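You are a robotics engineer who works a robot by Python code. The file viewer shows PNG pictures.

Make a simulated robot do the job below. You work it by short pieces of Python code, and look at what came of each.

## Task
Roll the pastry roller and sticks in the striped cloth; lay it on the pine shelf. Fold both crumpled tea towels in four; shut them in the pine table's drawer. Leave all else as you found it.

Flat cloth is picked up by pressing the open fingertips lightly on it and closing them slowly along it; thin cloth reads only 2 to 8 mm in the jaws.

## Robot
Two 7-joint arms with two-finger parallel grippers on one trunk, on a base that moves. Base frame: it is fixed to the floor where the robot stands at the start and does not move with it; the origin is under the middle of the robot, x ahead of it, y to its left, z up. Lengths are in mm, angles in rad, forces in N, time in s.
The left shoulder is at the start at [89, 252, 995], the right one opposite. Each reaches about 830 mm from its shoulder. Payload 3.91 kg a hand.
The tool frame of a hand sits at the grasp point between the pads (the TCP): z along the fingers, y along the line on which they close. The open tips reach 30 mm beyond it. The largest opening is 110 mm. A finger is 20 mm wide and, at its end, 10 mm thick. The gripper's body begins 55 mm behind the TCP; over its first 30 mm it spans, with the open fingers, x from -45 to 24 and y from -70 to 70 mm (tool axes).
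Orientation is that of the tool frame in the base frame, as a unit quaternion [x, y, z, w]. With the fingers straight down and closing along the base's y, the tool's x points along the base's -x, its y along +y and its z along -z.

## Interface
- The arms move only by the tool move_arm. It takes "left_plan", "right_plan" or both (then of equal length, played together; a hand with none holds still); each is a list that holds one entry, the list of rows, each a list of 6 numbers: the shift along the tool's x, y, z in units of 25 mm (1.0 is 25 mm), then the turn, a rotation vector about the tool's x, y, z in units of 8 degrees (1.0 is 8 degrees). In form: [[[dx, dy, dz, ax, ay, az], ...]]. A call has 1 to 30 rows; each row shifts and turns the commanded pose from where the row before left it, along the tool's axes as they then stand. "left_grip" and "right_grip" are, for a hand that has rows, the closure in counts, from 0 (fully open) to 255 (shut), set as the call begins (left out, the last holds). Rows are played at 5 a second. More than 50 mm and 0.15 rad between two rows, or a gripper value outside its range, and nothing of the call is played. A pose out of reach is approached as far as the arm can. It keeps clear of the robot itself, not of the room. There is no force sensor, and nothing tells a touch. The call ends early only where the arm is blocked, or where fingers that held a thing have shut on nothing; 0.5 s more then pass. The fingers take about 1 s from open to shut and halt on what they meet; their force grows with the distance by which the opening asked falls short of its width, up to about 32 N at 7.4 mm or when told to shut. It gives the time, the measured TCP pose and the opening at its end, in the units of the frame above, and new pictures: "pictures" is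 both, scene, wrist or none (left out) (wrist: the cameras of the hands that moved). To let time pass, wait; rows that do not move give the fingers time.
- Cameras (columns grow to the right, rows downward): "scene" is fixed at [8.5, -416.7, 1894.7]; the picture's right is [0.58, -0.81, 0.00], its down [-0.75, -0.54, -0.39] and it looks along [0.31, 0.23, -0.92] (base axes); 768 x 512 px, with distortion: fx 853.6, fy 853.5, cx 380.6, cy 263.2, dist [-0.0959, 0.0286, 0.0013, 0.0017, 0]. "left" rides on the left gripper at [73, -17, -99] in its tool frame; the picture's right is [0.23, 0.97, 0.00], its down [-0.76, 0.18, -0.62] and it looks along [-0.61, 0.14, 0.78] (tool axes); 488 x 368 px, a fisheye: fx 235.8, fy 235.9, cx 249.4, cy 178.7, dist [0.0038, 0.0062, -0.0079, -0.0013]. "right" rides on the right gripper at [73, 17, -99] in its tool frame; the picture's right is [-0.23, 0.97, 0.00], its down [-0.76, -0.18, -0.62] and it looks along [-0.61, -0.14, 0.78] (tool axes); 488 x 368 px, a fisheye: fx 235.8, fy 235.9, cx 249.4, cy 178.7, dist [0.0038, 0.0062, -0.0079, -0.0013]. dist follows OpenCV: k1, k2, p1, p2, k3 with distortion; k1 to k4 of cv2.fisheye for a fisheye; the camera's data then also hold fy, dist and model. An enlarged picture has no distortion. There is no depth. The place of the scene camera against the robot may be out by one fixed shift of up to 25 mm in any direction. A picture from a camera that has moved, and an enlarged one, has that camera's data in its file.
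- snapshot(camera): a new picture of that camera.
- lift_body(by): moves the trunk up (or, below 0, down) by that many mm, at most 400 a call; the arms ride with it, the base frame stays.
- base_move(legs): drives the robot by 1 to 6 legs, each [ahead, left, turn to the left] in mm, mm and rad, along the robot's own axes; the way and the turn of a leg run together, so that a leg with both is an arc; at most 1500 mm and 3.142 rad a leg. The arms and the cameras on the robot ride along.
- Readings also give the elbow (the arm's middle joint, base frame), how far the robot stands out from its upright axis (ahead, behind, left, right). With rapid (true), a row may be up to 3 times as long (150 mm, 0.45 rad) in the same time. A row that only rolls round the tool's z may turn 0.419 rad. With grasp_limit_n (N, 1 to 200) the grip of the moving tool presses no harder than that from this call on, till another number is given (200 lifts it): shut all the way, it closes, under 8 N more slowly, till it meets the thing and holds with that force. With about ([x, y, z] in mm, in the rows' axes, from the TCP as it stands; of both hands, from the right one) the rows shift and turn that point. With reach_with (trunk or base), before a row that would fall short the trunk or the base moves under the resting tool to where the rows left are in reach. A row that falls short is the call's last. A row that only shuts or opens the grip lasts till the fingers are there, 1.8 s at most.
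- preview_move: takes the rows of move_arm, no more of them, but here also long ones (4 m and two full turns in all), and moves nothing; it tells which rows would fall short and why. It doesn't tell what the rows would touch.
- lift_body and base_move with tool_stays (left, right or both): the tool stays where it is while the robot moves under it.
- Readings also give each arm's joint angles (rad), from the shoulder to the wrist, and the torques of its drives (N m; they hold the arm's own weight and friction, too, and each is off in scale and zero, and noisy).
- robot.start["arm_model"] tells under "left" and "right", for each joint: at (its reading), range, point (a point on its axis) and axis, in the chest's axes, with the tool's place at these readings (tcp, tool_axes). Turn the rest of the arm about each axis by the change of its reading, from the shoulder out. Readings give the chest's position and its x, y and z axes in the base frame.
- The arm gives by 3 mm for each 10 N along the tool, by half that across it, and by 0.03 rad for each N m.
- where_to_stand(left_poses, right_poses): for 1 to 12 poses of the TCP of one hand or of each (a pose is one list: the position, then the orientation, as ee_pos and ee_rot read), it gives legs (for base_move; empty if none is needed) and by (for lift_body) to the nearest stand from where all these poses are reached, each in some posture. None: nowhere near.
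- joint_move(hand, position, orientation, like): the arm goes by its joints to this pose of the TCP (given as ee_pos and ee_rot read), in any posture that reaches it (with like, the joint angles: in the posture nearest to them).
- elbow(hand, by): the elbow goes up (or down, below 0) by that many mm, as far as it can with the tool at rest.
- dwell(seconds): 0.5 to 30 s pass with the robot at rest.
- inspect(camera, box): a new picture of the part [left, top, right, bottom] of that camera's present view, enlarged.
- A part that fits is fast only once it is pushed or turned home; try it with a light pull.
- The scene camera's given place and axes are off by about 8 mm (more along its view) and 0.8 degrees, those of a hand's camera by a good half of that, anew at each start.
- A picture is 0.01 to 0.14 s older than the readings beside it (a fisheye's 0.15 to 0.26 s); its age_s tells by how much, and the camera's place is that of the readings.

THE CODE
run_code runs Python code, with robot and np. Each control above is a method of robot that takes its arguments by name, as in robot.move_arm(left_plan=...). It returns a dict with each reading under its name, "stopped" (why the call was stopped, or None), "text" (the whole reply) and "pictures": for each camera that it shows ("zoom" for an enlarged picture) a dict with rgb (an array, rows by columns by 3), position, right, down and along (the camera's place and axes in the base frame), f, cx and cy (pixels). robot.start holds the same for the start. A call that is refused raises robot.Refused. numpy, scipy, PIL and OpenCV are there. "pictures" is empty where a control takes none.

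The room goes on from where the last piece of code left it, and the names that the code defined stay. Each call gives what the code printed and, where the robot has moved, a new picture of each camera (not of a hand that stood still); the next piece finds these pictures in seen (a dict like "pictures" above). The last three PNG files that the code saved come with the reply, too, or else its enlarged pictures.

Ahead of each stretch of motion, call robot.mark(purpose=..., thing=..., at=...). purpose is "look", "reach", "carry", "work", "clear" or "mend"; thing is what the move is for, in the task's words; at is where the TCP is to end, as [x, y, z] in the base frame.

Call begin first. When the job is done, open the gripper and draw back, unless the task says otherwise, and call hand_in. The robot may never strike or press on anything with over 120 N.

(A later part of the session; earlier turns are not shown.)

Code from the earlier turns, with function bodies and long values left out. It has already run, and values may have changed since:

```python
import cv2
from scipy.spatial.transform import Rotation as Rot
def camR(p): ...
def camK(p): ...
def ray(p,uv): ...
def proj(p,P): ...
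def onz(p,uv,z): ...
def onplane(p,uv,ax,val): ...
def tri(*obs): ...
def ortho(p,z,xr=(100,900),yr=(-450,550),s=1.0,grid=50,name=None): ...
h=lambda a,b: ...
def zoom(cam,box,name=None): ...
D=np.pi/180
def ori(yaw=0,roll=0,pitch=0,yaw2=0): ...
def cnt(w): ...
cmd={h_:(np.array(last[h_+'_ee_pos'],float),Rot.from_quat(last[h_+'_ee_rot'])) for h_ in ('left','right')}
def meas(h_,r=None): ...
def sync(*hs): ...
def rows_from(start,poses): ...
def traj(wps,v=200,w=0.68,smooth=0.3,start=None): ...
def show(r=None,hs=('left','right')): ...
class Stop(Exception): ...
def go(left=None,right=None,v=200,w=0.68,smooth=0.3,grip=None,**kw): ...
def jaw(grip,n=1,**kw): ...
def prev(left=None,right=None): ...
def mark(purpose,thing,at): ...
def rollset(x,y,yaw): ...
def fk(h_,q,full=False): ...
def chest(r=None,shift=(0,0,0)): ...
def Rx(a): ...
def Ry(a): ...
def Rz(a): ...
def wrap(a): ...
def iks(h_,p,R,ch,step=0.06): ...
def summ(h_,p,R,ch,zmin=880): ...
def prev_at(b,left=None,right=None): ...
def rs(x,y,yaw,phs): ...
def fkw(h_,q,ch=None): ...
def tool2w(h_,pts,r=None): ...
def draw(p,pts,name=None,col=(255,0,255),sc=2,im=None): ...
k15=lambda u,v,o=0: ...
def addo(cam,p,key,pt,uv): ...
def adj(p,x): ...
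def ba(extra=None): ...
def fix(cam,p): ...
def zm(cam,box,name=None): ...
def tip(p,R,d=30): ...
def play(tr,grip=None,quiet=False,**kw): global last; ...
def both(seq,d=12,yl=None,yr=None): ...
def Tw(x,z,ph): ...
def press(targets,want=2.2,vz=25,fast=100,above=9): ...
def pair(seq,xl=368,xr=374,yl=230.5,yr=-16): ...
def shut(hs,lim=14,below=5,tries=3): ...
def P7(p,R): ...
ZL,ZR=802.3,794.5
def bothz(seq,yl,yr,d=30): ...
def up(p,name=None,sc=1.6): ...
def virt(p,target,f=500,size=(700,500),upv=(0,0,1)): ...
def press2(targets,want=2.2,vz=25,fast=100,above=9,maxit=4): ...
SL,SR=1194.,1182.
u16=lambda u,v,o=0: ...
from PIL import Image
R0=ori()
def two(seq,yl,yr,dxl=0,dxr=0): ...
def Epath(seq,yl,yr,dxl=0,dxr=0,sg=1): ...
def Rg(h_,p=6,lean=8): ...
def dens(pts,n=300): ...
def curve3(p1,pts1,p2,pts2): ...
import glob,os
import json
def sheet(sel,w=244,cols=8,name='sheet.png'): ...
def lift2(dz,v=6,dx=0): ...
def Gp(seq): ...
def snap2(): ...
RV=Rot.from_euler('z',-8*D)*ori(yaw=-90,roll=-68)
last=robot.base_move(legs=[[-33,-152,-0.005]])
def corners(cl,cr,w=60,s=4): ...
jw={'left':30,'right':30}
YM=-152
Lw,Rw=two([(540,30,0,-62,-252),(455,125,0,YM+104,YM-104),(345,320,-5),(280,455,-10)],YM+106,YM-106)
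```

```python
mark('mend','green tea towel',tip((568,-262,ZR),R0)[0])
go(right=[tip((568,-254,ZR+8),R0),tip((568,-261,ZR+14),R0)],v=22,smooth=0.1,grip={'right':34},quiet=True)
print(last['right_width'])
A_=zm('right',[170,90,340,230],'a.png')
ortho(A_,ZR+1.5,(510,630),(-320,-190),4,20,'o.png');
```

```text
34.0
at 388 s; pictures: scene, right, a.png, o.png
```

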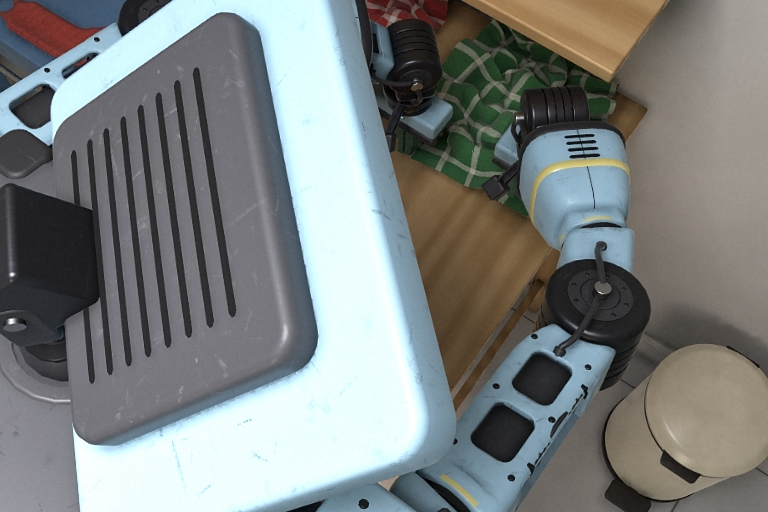

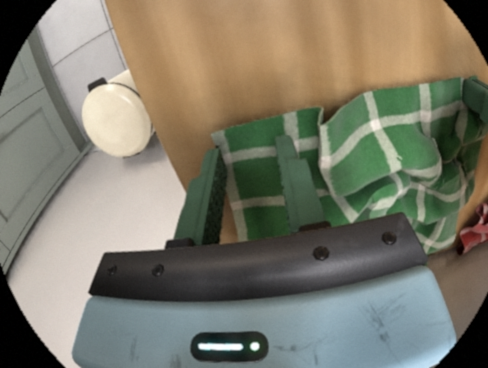

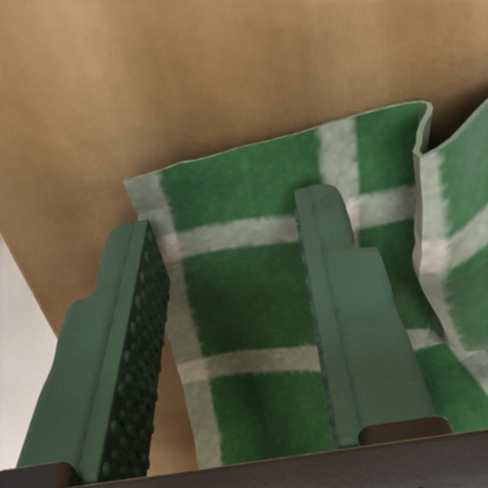

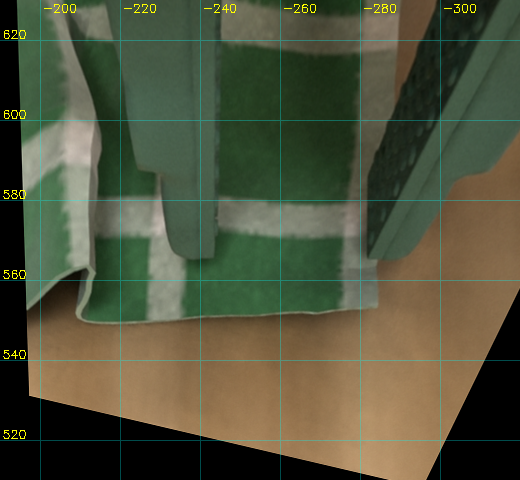

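```python
press2({'right':((564,-259,ZR),R0)},want=3.0,above=5)
go(right=[(cmd['right'][0]+[0,13,0],None)],v=16,smooth=0.1,grip={'right':0},grasp_limit_n=10,quiet=True)
shut(['right'],14,5)
show(hs=('right',))
```

```text
press {'right': (2.5, 824.0, 17.79)}
  widths [2.1]
  right: pos [ 564.  -245.3  824.4] err [0.  0.7 2.9] rot err [ 0.1 -0.3 -0.2] w 2.1 elbow [324.0, -408.1, 1121.9]
     q [1.511, 0.106, -1.723, 0.771, -1.667, 1.215, -2.438] tq [17.95, -0.26, 4.94, -0.47, -0.01, 0.19, 0.0]
  t 391.1 stopped None chest [-11.0, -148.9, 1234.4] base [-25.0, -147.9, -0.006]
at 391 s; pictures: scene, right
```

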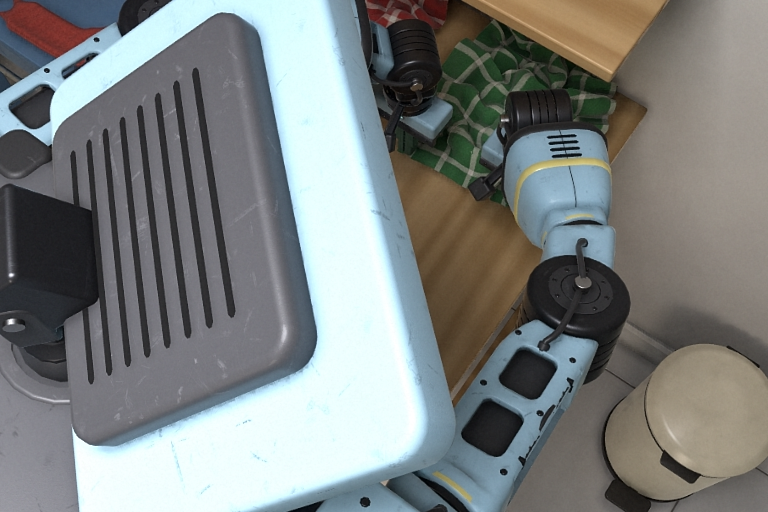

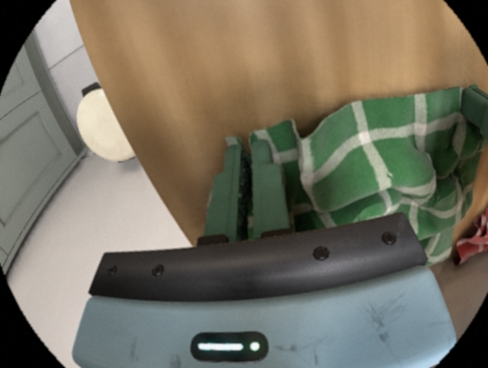

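```python
Lw,Rw=two([(540,30,0,-62,-248),(455,125,0,YM+102,YM-102),(345,320,-5),(280,455,-10)],YM+104,YM-104)
Rw[0]=(Rw[0][0]+[8,0,0],Rw[0][1])
mark('work','green tea towel',Lw[-1][0])
go(left=Lw,right=Rw,v=[70,160,220,180],smooth=0.45,grasp_limit_n=15)
A_=zm('right',[150,0,488,260],'a.png')
B_=zm('left',[0,0,340,260],'b.png')
```

```text
left: pos [ 285.2  -47.2 1287.1] err [-0.   0.8  0.3] rot err [0.1 0.1 0.1] w 1.9 elbow [264.0, 244.9, 1393.0]
     q [2.381, 0.532, -1.44, 1.901, -0.789, 1.798, -1.63] tq [14.32, -0.41, 6.9, -3.39, 0.23, -0.02, 0.1]
  right: pos [ 284.6 -256.8 1279.3] err [-0.6 -0.8  0.3] rot err [-0.1 -0.   0. ] w 2.3 elbow [268.1, -548.1, 1379.0]
     q [2.325, 0.541, -1.391, 1.923, -0.822, 1.819, -1.611] tq [12.58, -0.68, 7.4, -4.61, 0.14, 0.11, -0.04]
  t 395.4 stopped None chest [-10.8, -148.9, 1235.0] base [-24.9, -147.9, -0.006]
at 396 s; pictures: scene, right, left, a.png, b.png
```

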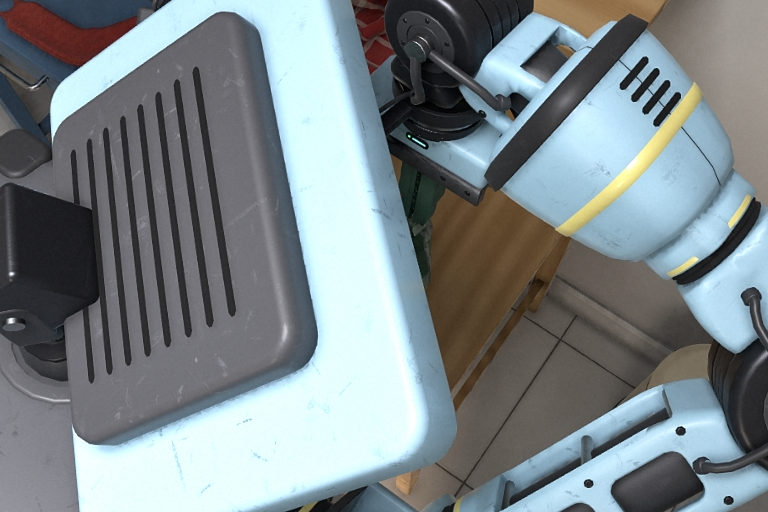

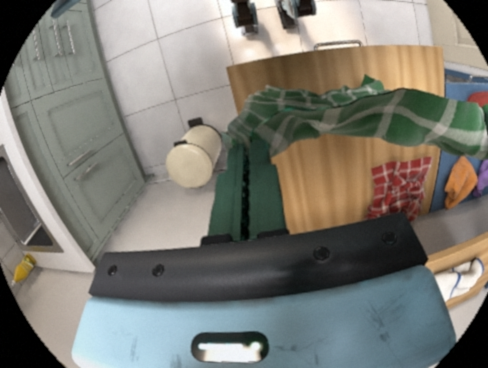

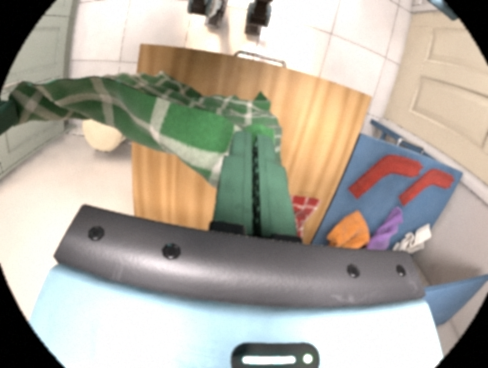

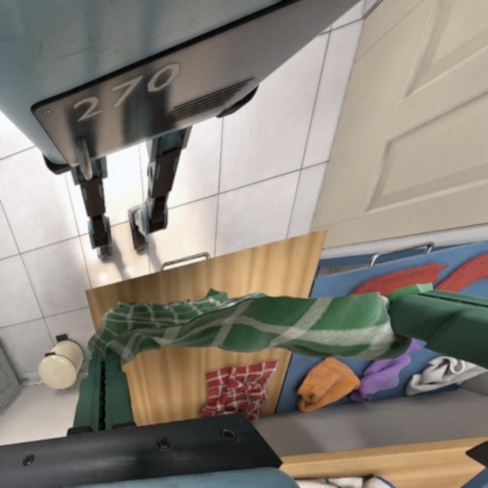

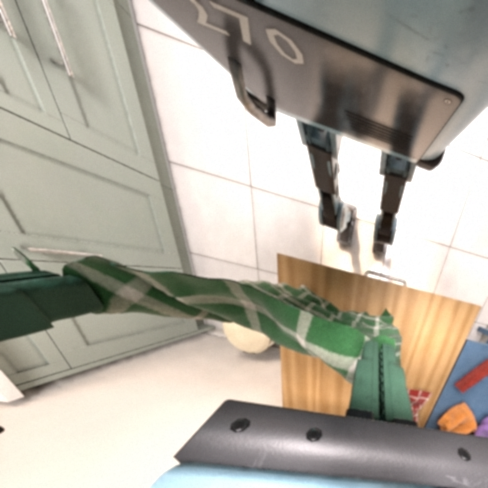

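```python
A_=zm('right',[220,50,400,150],'a.png')
B_=zm('left',[115,45,295,145],'b.png')
```

```text
at 398 s; pictures: a.png, b.png
```

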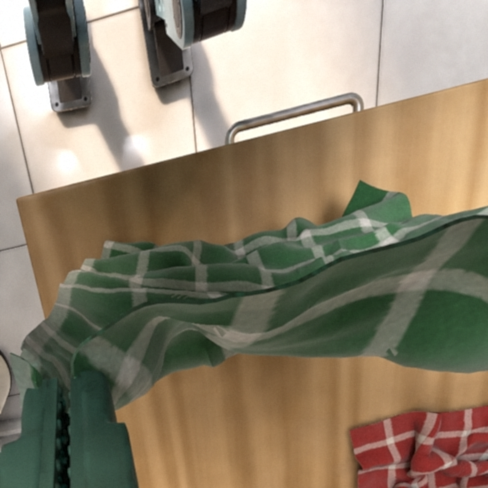

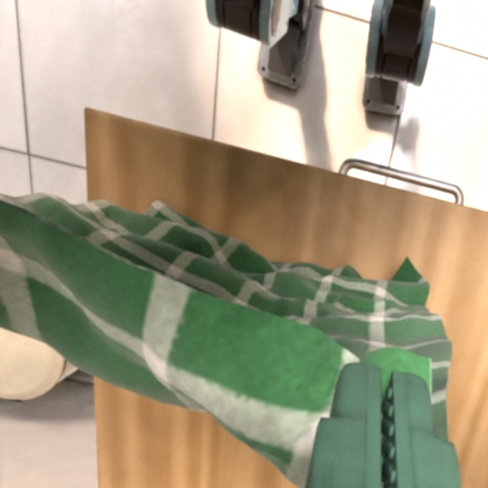

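```python
print('L',tri((A_,(361,181)),(B_,(408,257))))
print('R',tri((A_,(106,242)),(B_,(158,202))))
print('mid',tri((A_,(298,218)),(B_,(347,266))))
print('table corner',tri((A_,(17,199)),(B_,(86,108))))
print('handle',tri((A_,(231,132)),(B_,(346,165))),tri((A_,(357,98)),(B_,(458,190))))
```

```text
L (array([277.4,  -3.5, 871.2]), [0.3, 0.3])
R (array([ 280.3, -235. ,  860.5]), [1.8, 1.8])
mid (array([296.6, -58. , 871.5]), [0.6, 0.6])
table corner (array([ 223.2, -317. ,  809.8]), [0.2, 0.2])
handle (array([212.4, -78. , 727.5]), [0.4, 0.4]) (array([210.2,  49. , 739.4]), [1.1, 1.1])
at 398 s; pictures: none, as the robot has not moved
```

```python
yl,yr=YM+106,YM-106
Lw,Rw=two([(212,445,-20),(205,310,-18),(330,278,0),(450,250,18),(532,218,30)],yl,yr)
prev(Lw,Rw)
for p,R in Lw: print(summ('left',p,R,chest()))
```

```text
left hand would fall short: row 1, 2 (row 1: the arm would meet the robot's body; short by 33.0 mm and 0.087 rad; another posture of the arm reaches the last pose; with reach_with the robot looks for a place from which the rows are in reach)
mg 0.39 q [ 2.6  0.6 -1.7  2.  -0.5  1.6 -1.7] E [ 228.  256. 1432.] Ez 1287..1503
mg 0.63 q [ 2.3  0.6 -1.7  2.3 -0.9  1.4 -1.5] E [ 273.  260. 1363.] Ez 1173..1518
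mg 0.65 q [ 2.3  0.6 -1.8  2.1 -1.2  1.4 -1.6] E [ 280.  253. 1356.] Ez 1182..1516
mg 0.68 q [ 2.1  0.5 -1.8  2.  -1.7  1.3 -1.7] E [ 299.  246. 1316.] Ez 1122..1473
mg 0.73 q [ 2.   0.5 -1.8  1.8 -2.   1.2 -1.7] E [ 313.  236. 1274.] Ez 1021..1424
at 399 s; pictures: scene
```

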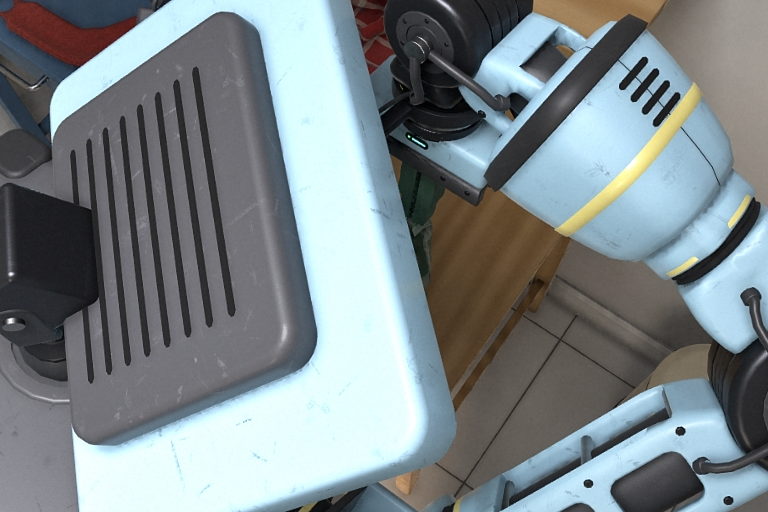

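```python
last=robot.base_move(legs=[[-85,0,0]]); sync(); show()
Lw,Rw=two([(198,400,-12),(202,310,-12),(330,278,0),(450,250,18),(532,218,30)],yl,yr)
r=prev(Lw,Rw)
if 'every row' in r['text']:
    go(left=Lw,right=Rw,v=[130,130,130,120,90],smooth=0.4)
    A_=zm('right',[130,0,420,140],'a.png')
    B_=zm('left',[70,0,360,140],'b.png')
```

```text
left: pos [ 201.7  -46.3 1286.4] err [0. 0. 0.] rot err [0. 0. 0.] w 1.9 elbow [179.0, 246.0, 1393.0]
     q [2.381, 0.532, -1.44, 1.902, -0.791, 1.796, -1.63] tq [14.57, -0.37, 7.55, -3.18, 0.21, 0.04, 0.08]
  right: pos [ 201.6 -255.7 1278.4] err [0. 0. 0.] rot err [0. 0. 0.] w 2.3 elbow [184.0, -546.9, 1379.0]
     q [2.323, 0.541, -1.391, 1.923, -0.822, 1.819, -1.611] tq [12.83, -0.62, 7.51, -4.56, 0.11, 0.07, -0.04]
  t 400.2 stopped None chest [-94.3, -148.6, 1235.2] base [-101.4, -150.3, -0.002]
every row is in reach
  left: pos [ 516.   -46.8 1046.8] err [-1.  -0.8  0.5] rot err [0.1 0.2 0.1] w 1.9 elbow [241.9, 199.0, 1263.0]
     q [1.943, 0.38, -1.813, 1.443, -1.92, 1.159, -1.955] tq [20.7, 0.52, 9.09, -0.28, -0.48, -0.18, 0.12]
  right: pos [ 516.  -258.  1039.4] err [-1.   0.   0.9] rot err [ 0.  -0.  -0.1] w 2.1 elbow [240.0, -504.1, 1247.0]
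     q [1.887, 0.401, -1.752, 1.45, -1.974, 1.183, -1.972] tq [19.18, -0.12, 9.33, -1.93, -0.4, -0.11, -0.06]
  t 405.2 stopped None chest [-96.2, -148.8, 1235.9] base [-101.7, -150.3, -0.002]
at 405 s; pictures: scene, right, left, a.png, b.png
```

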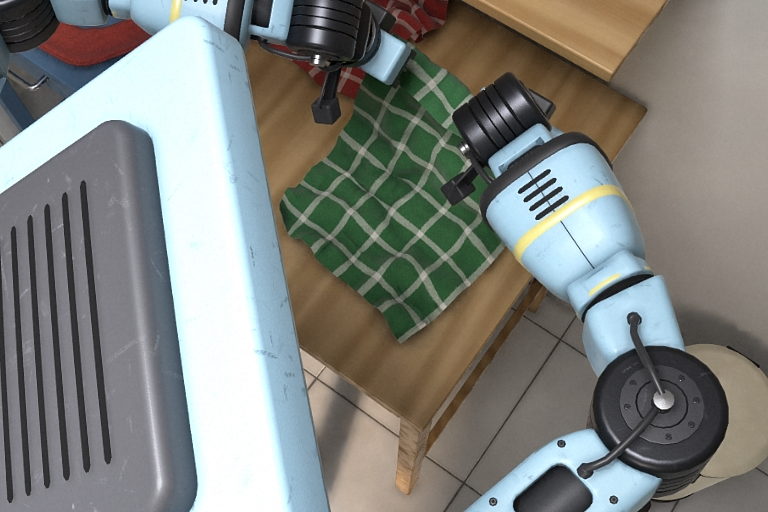

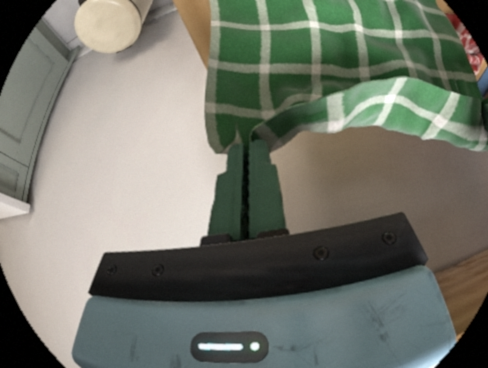

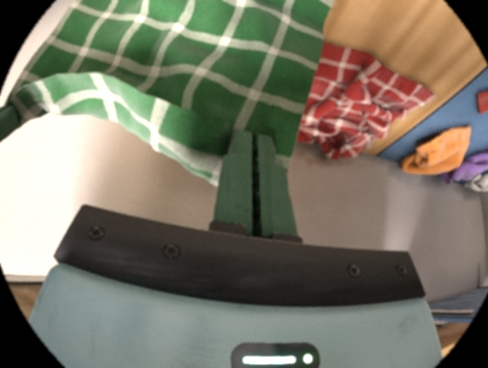

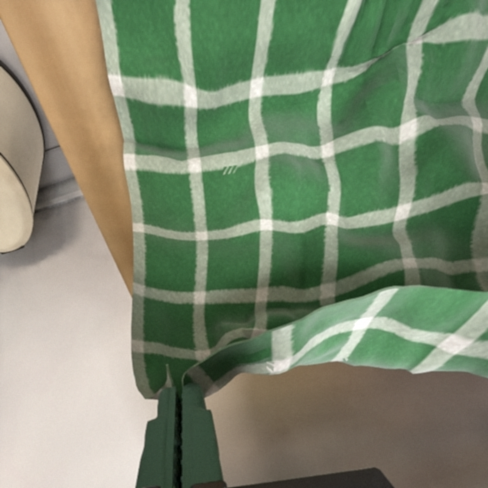

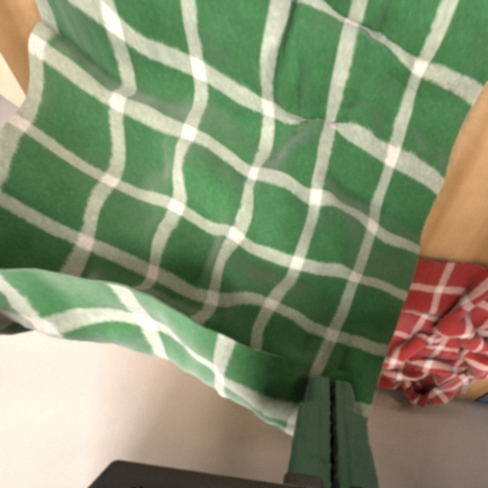

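```python
S_=zm('scene',[260,30,560,360],'c.png')
ortho(S_,799,(230,560),(-340,30),2.4,20,'o.png');
```

```text
at 405 s; pictures: c.png, o.png
```

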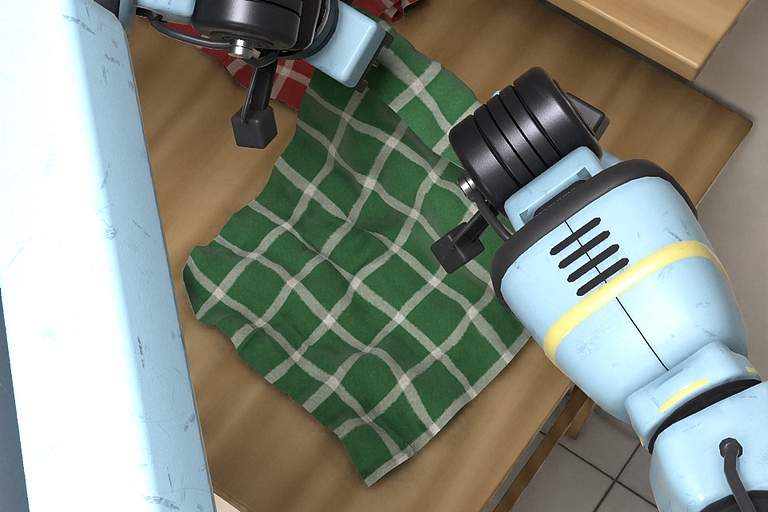

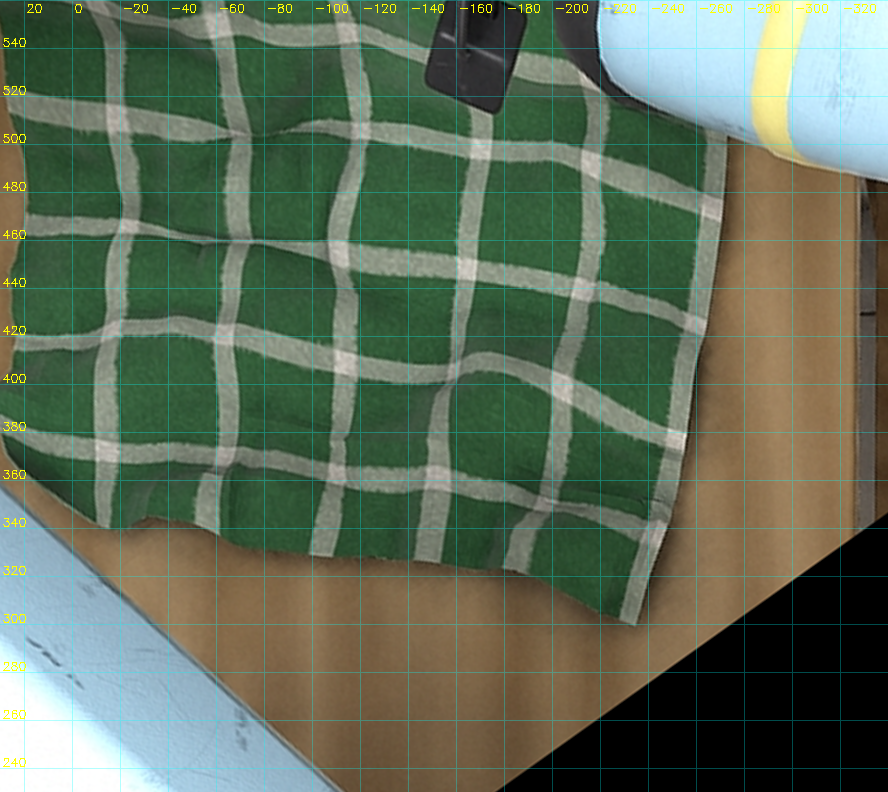

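```python
S2=zm('scene',[270,170,350,250],'c.png')
B2=zm('left',[150,0,400,4],'b.png')
```

```text
at 405 s; pictures: c.png, b.png
```

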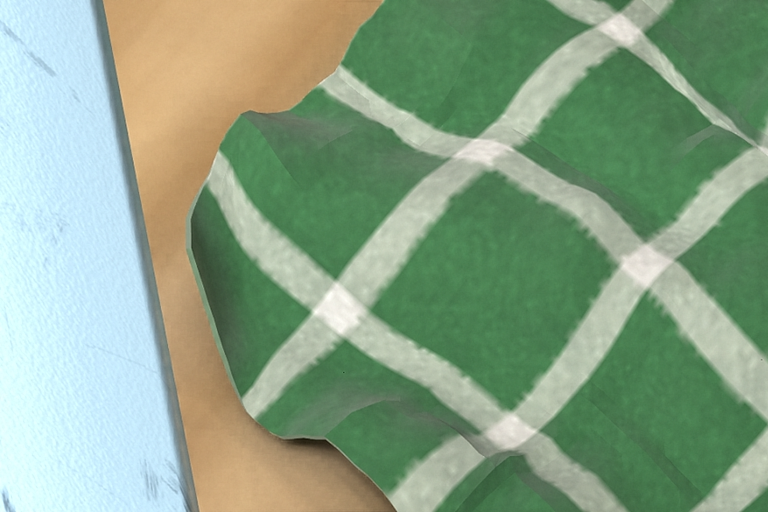

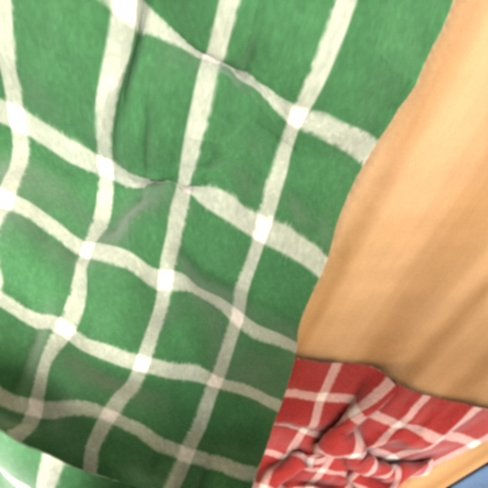

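```python
names=sorted(os.path.basename(f) for f in glob.glob('pics/*.png'))
print(names[-32:])
print(open('pics/'+names[-1][:-4]+'.json').read()[:600])
sheet([n for n in names[-32:] if 'zoom' in n],w=200,cols=8)
```

```text
['576_left.png', '576_right.png', '576_scene.png', '582_left.png', '582_right.png', '582_scene.png', '584_zoom.png', '585_left.png', '585_right.png', '585_scene.png', '589_left.png', '589_right.png', '589_scene.png', '591_zoom.png', '592_zoom.png', '593_left.png', '593_right.png', '593_scene.png', '594_zoom.png', '595_zoom.png', '597_left.png', '597_right.png', '597_scene.png', '598_scene.png', '601_zoom.png', '602_zoom.png', '603_left.png', '603_right.png', '603_scene.png', '604_zoom.png', '605_zoom.png', '606_zoom.png']
{"position": [403.6, -63.7, 1096.5], "right": [-0.1997, 0.9734, -0.112], "down": [0.3506, 0.1777, 0.9195], "along": [0.915, 0.1443, -0.3767], "f": 314.6, "cx": 179.0, "cy": 570.8, "age_s": 0.241}
at 405 s; pictures: sheet.png
```

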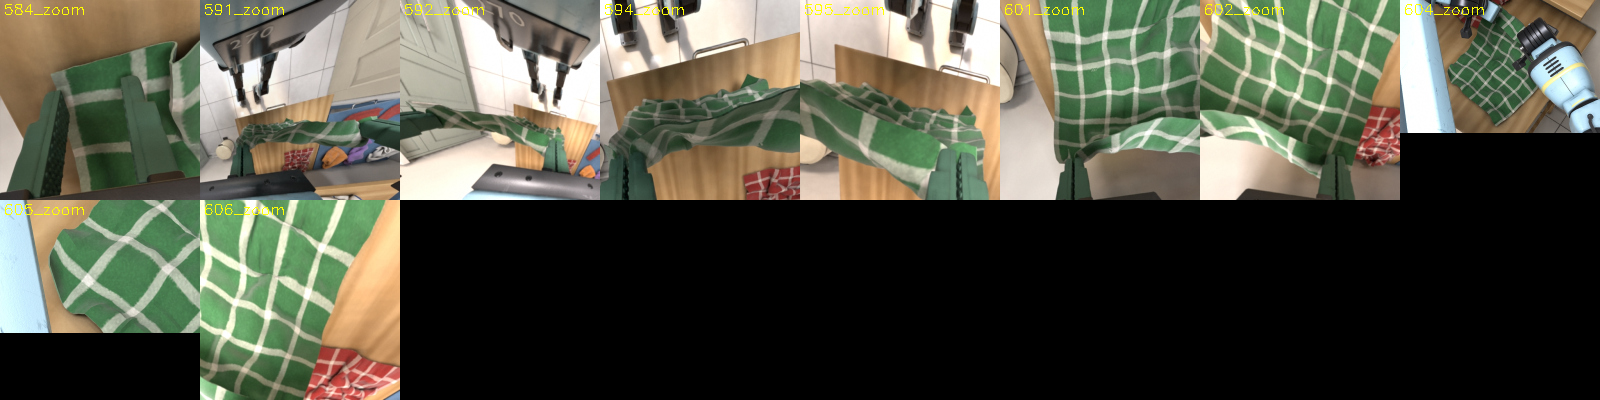

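```python
def loadp(n,cam):
    d=json.load(open('pics/%s.json'%n)); d['rgb']=np.array(Image.open('pics/%s.png'%n).convert('RGB')); return fix(cam,d)
P1,P2=loadp('591_zoom','right'),loadp('592_zoom','left')
Image.fromarray(np.hstack([cv2.resize(P1['rgb'][0:280,0:300],None,fx=2.5,fy=2.5,interpolation=cv2.INTER_CUBIC),cv2.resize(P2['rgb'][0:280,188:488],None,fx=2.5,fy=2.5,interpolation=cv2.INTER_CUBIC)])).save('a.png')
```

```text
at 405 s; pictures: a.png
```

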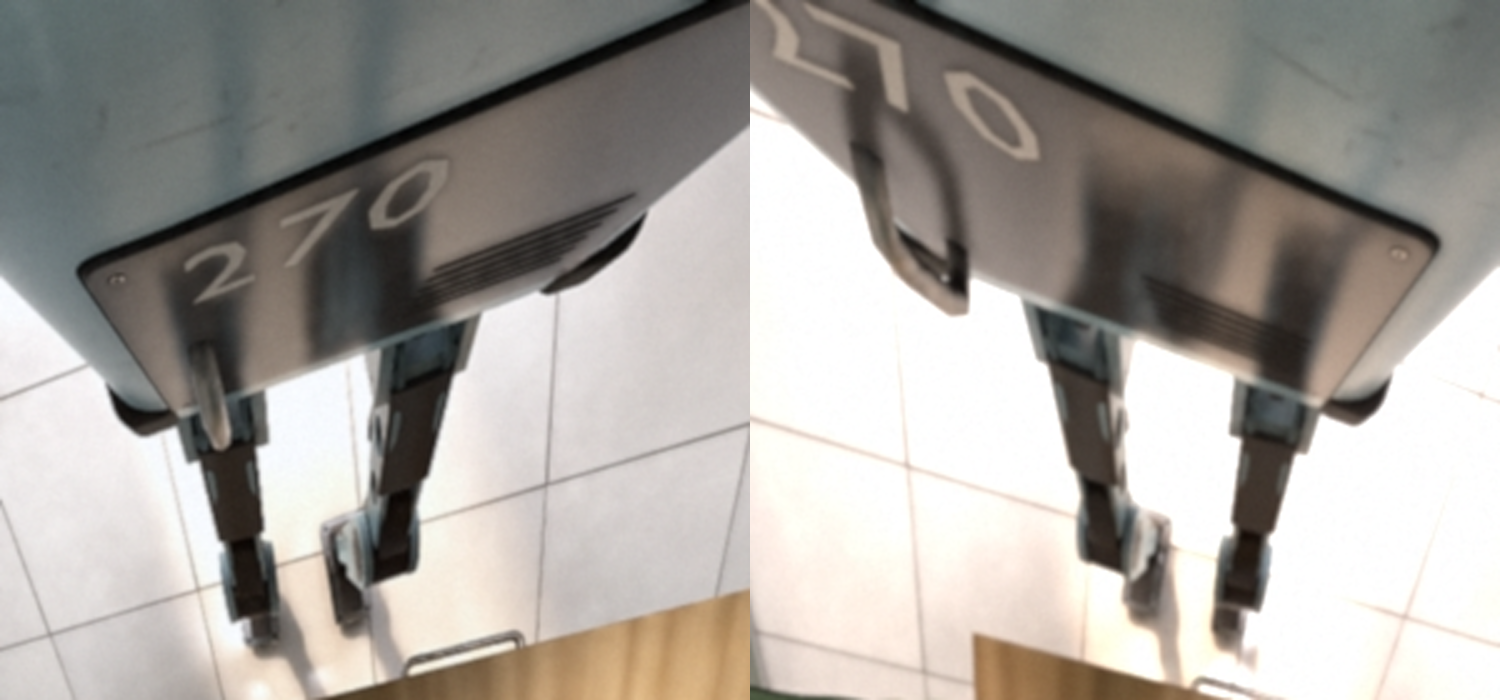

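```python
f1=lambda u,v:(u/2.5,v/2.5); f2=lambda u,v:((u-750)/2.5+188,v/2.5)
for n_,p1,p2 in [('grab low',(222,447),(960,312)),('0 digit',(438,163),(1030,155)),('R knee',(252,612),(1103,570)),('L knee',(395,575),(1243,608)),('R thigh top',(228,452),(1085,370)),('L thigh top',(415,378),(1268,442)),('R thigh low',(240,540),(1097,483)),('R toe',(262,645),(1143,612)),('vent',(632,196),(1310,335))]:
    X,e=tri((P1,f1(*p1)),(P2,f2(*p2))); print(n_,X-[-20,-148,0],e)
```

```text
grab low [ 85.  -98.8 972.4] [1.4, 1.4]
0 digit [  99.7   -7.6 1124.1] [2.8, 2.8]
R knee [ 100.9 -110.2  482.5] [6.9, 6.9]
L knee [100.1 121.4 467.3] [2.4, 2.4]
R thigh top [-16.9 -98.6 691.9] [2.2, 2.2]
L thigh top [-17.7 103.3 689.3] [3.7, 3.7]
R thigh low [  31.2 -106.   576.5] [2.4, 2.4]
R toe [  84.6 -112.4  -41.7] [3.3, 3.3]
vent [  77.3  104.5 1038.7] [1.4, 1.4]
at 405 s; pictures: none, as the robot has not moved
```

```python
def pairw(seq,sp):
    """seq of (cx,cy,h,yaw2,pitch): both hands, side by side, spacing sp"""
    L=[];R_=[]
    for cx,cy,h,yw,p in seq:
        R=ori(pitch=p,yaw2=yw); v=Rot.from_euler('z',yw*D).apply([0,sp/2,0])
        L.append(tip(np.array([cx,cy,ZL+1+h])+v,R)); R_.append(tip(np.array([cx,cy,ZR+1.5+h])-v,R))
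    return L,R_
Lw,Rw=pairw([(505,-140,195,-5,24),(440,-124,128,-8,10),(385,-114,62,-9.5,0),(356,-110,18,-9.7,0),(340,-107,7,-9.7,0)],214.5)
prev(Lw,Rw)
mark('work','green tea towel',Lw[-1][0])
go(left=Lw,right=Rw,v=[90,130,120,90,50],smooth=0.35)
S_=zm('scene',[260,90,560,360],'c.png')
ortho(S_,801,(260,580),(-320,60),2.4,20,'o.png');
```

```text
every row is in reach
  left: pos [356.7  -1.4 840.5] err [-1.4 -0.1  0.2] rot err [ 0.1 -0.5 -0.1] w 1.9 elbow [223.0, 239.8, 1170.0]
     q [1.66, 0.508, -1.957, 1.613, -1.758, 1.114, -2.129] tq [18.23, 0.98, 7.96, 1.65, -0.09, -0.03, 0.06]
  right: pos [ 321.3 -212.6  833.4] err [-0.6  0.1  0.4] rot err [ 0.1 -0.  -0.2] w 2.1 elbow [233.2, -485.9, 1138.0]
     q [1.559, 0.342, -1.859, 1.614, -1.854, 1.215, -1.611] tq [16.3, 0.31, 8.49, 0.65, -0.01, 0.02, 0.0]
  t 409.1 stopped None chest [-95.9, -148.4, 1235.4] base [-101.6, -150.3, -0.002]
at 409 s; pictures: scene, right, left, c.png, o.png
```

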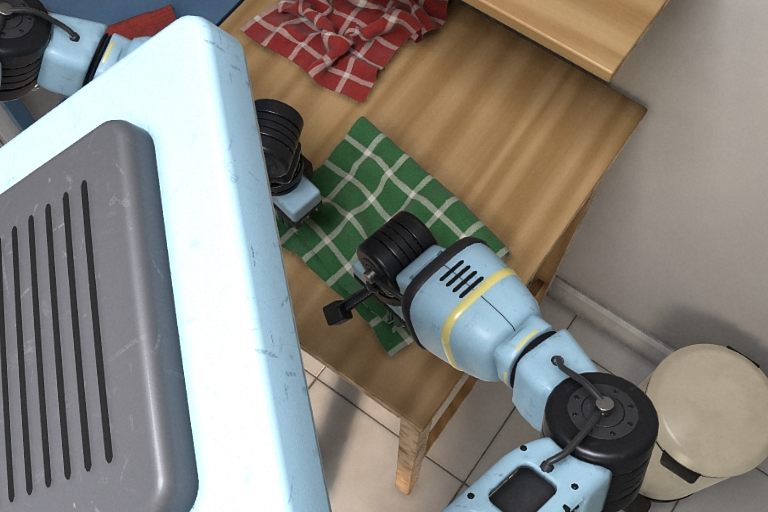

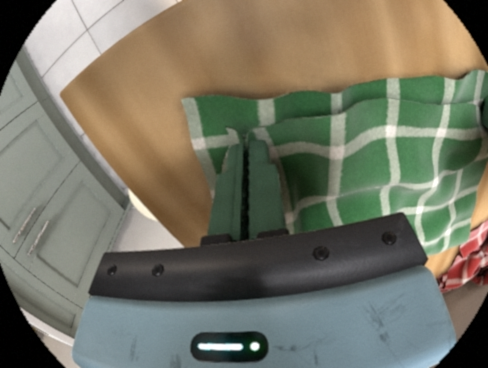

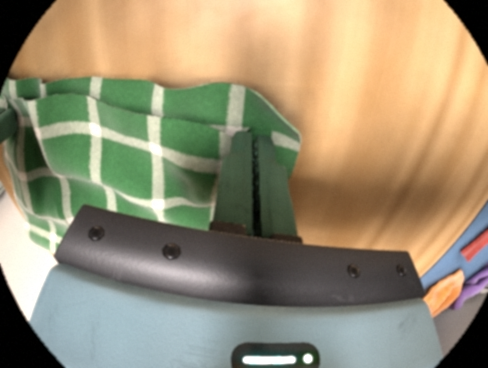

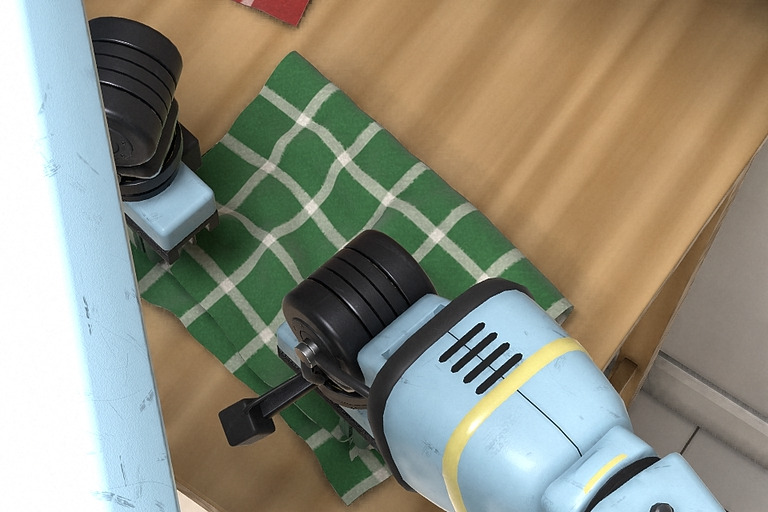

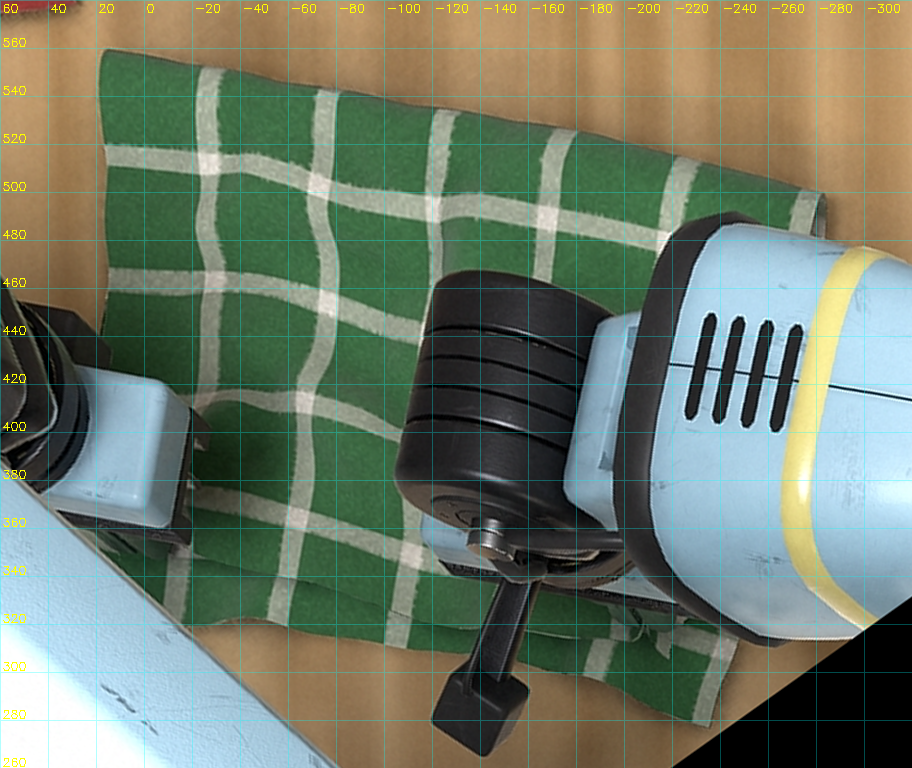

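```python
go(left=[(cmd['left'][0]+[-17,5,0],None)],right=[(cmd['right'][0]+[-23,5,0],None)],v=35,smooth=0.25)
A_=zm('right',[150,40,390,220]); B_=zm('left',[100,40,340,220])
i1=ortho(A_,ZR+4,(250,380),(-270,-110),3.5,20)
i2=ortho(B_,ZL+4,(270,400),(-110,50),3.5,20)
Image.fromarray(np.hstack([i2,i1])).save('o.png')
```

```text
left: pos [339.5   3.  841.1] err [-1.6 -0.7  0.8] rot err [ 0.1 -0.5 -0.1] w 1.9 elbow [218.1, 251.0, 1171.0]
     q [1.663, 0.541, -1.969, 1.689, -1.791, 1.114, -2.08] tq [18.16, 1.0, 8.18, 1.92, -0.07, 0.08, 0.1]
  right: pos [ 298.6 -207.5  833.3] err [-0.3  0.2  0.3] rot err [ 0.   0.  -0.2] w 2.1 elbow [231.8, -487.1, 1136.0]
     q [1.553, 0.346, -1.869, 1.689, -1.887, 1.225, -1.534] tq [16.2, -0.72, 8.62, 0.85, 0.06, 0.14, -0.01]
  t 412.8 stopped None chest [-95.9, -148.5, 1235.4] base [-101.7, -150.3, -0.002]
at 413 s; pictures: scene, right, left, o.png
```

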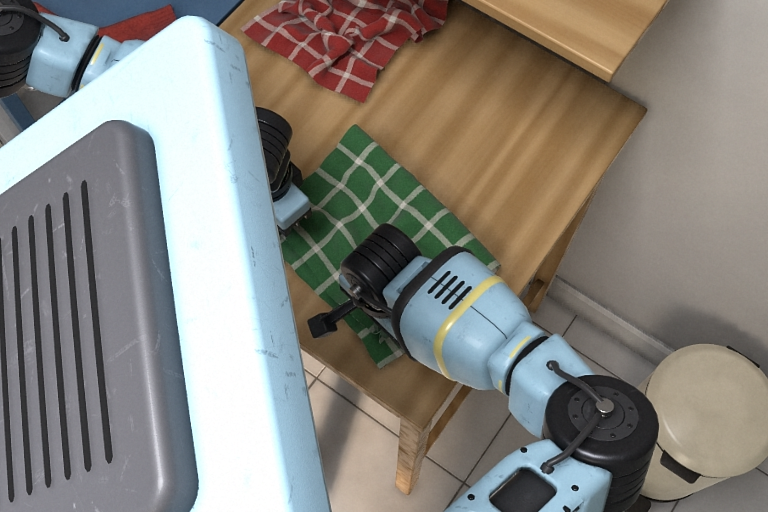

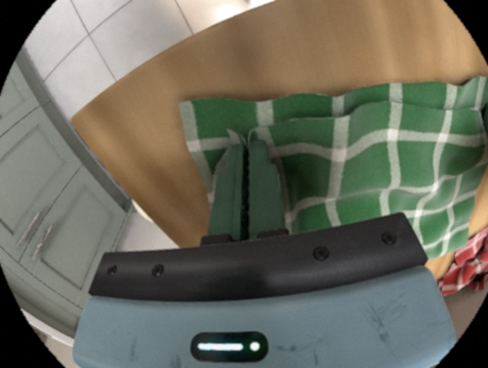

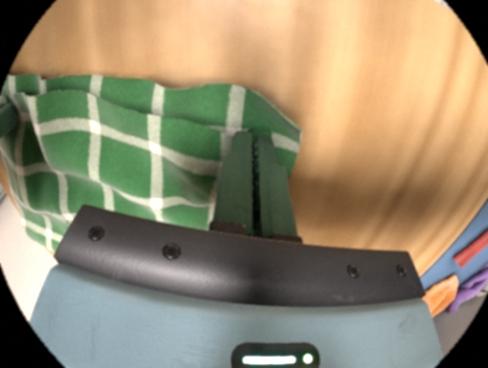

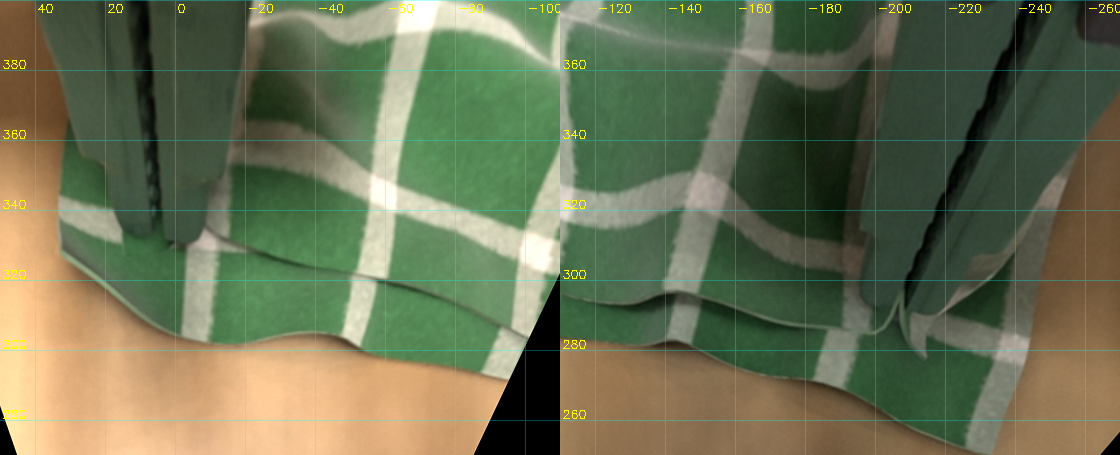

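```python
Lw,Rw=pairw([(327,-103,35,-10.5,0),(372,-111,130,-10.5,4),(413,-118,192,-10.5,10),(378,-112,150,-10.5,5),(335,-104,76,-11,0),(311,-100,26,-11.3,0),(303,-98.5,7,-11.5,0)],214.5)
prev(Lw,Rw)
mark('mend','green tea towel',Lw[-1][0])
go(left=Lw,right=Rw,v=[80,130,100,90,120,90,45],smooth=0.3)
A_=zm('right',[150,40,390,220]); B_=zm('left',[100,40,340,220])
i1=ortho(A_,ZR+4,(220,350),(-270,-110),3.5,20)
i2=ortho(B_,ZL+4,(250,380),(-110,50),3.5,20)
Image.fromarray(np.hstack([i2,i1])).save('o.png')
```

```text
every row is in reach
  left: pos [323.3   6.  840.7] err [-1.1 -0.6  0.4] rot err [-0.2 -0.1  0.1] w 1.9 elbow [214.0, 259.0, 1170.9]
     q [1.66, 0.569, -1.976, 1.752, -1.817, 1.115, -2.07] tq [16.81, 0.41, 7.8, 1.41, -0.04, -0.07, 0.14]
  right: pos [ 281.1 -202.6  833.6] err [-0.5  1.   0.6] rot err [ 0.1 -0.2  0.2] w 2.1 elbow [232.0, -485.8, 1137.1]
     q [1.557, 0.342, -1.89, 1.745, -1.911, 1.225, -1.443] tq [15.46, -0.29, 8.3, 0.68, -0.03, 0.1, -0.02]
  t 417.8 stopped None chest [-96.0, -148.5, 1235.5] base [-101.6, -150.3, -0.002]
at 418 s; pictures: scene, right, left, o.png
```

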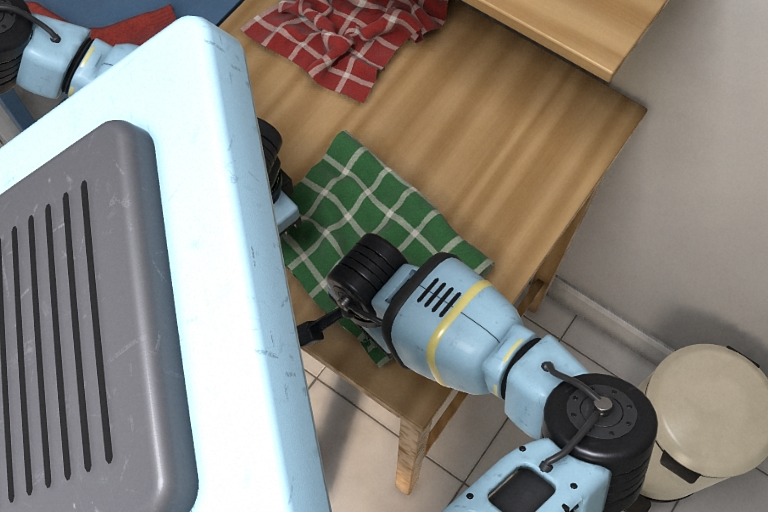

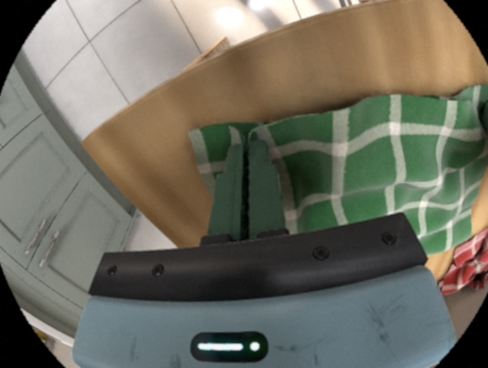

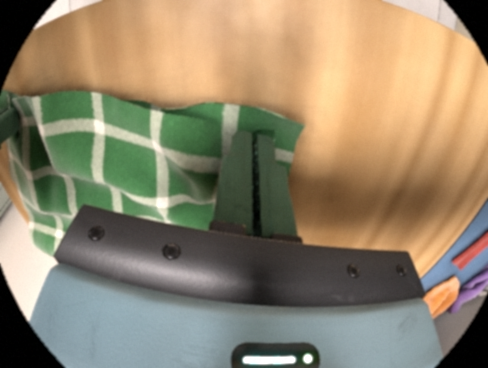

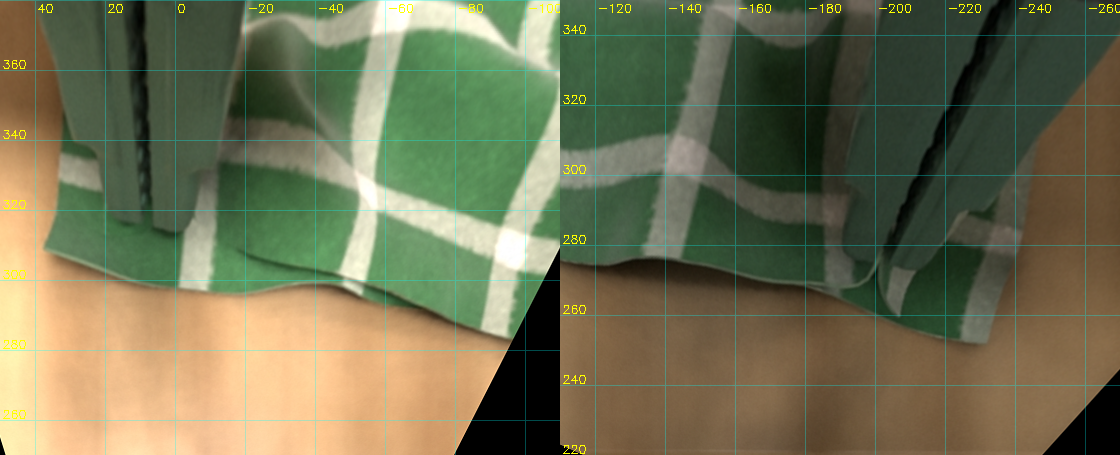

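```python
mark('clear','green tea towel',cmd['left'][0]+[0,0,40])
vv=Rot.from_euler('z',-11.5*D).apply([0,1,0])
go(left=[(cmd['left'][0]+11*vv,None)],right=[(cmd['right'][0]-11*vv,None)],v=25,smooth=0.1,grip={'left':30,'right':30},quiet=True)
TH=-12.4
NL,FR=ori(yaw=90+TH),ori(yaw=-90+TH)
Lw=[(cmd['left'][0]+[0,0,42],cmd['left'][1]),tip((305,-10,ZL+65),ori(yaw=28)),tip((275,-160,ZL+60),ori(yaw=68)),tip((270,-222,ZL+45),NL)]
Rw=[(cmd['right'][0]+[0,0,42],cmd['right'][1]),tip((425,-255,ZR+65),ori(yaw=-58)),tip((452,-261,ZR+58),ori(yaw=-96)),tip((450,-261,ZR+45),FR)]
prev(Lw,Rw)
mark('reach','green tea towel',tip((450,-261,ZR),FR)[0])
go(left=Lw,right=Rw,v=[90,180,180,110],w=0.7,smooth=0.35)
A_=zm('right',[100,0,400,230],'a.png'); B_=zm('left',[100,0,400,230],'b.png')
i1=ortho(A_,ZR+3,(390,520),(-320,-190),3.5,20)
i2=ortho(B_,ZL+3,(210,340),(-280,-150),3.5,20)
Image.fromarray(np.hstack([i2,i1])).save('o.png')
```

```text
every row is in reach
  left: pos [ 268.7 -222.6  877.8] err [-1.3 -0.6  0.5] rot err [0.3 0.1 0.1] w 29.8 elbow [244.8, 76.2, 1141.9]
     q [1.573, 0.007, -1.787, 1.539, -1.82, 1.356, -0.197] tq [16.93, -2.36, 8.66, 2.57, -0.09, 0.04, 0.14]
  right: pos [ 449.8 -260.4  870.1] err [-0.2  0.6  0.6] rot err [-0.1 -0.2 -0.1] w 30.2 elbow [239.0, -469.0, 1145.0]
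     q [1.567, 0.295, -1.679, 1.145, -1.726, 1.304, -0.469] tq [19.42, -0.19, 7.97, -0.47, 0.0, 0.13, 0.0]
  t 422.5 stopped None chest [-95.9, -148.6, 1235.4] base [-101.7, -150.3, -0.002]
at 423 s; pictures: scene, right, left, a.png, b.png, o.png
```

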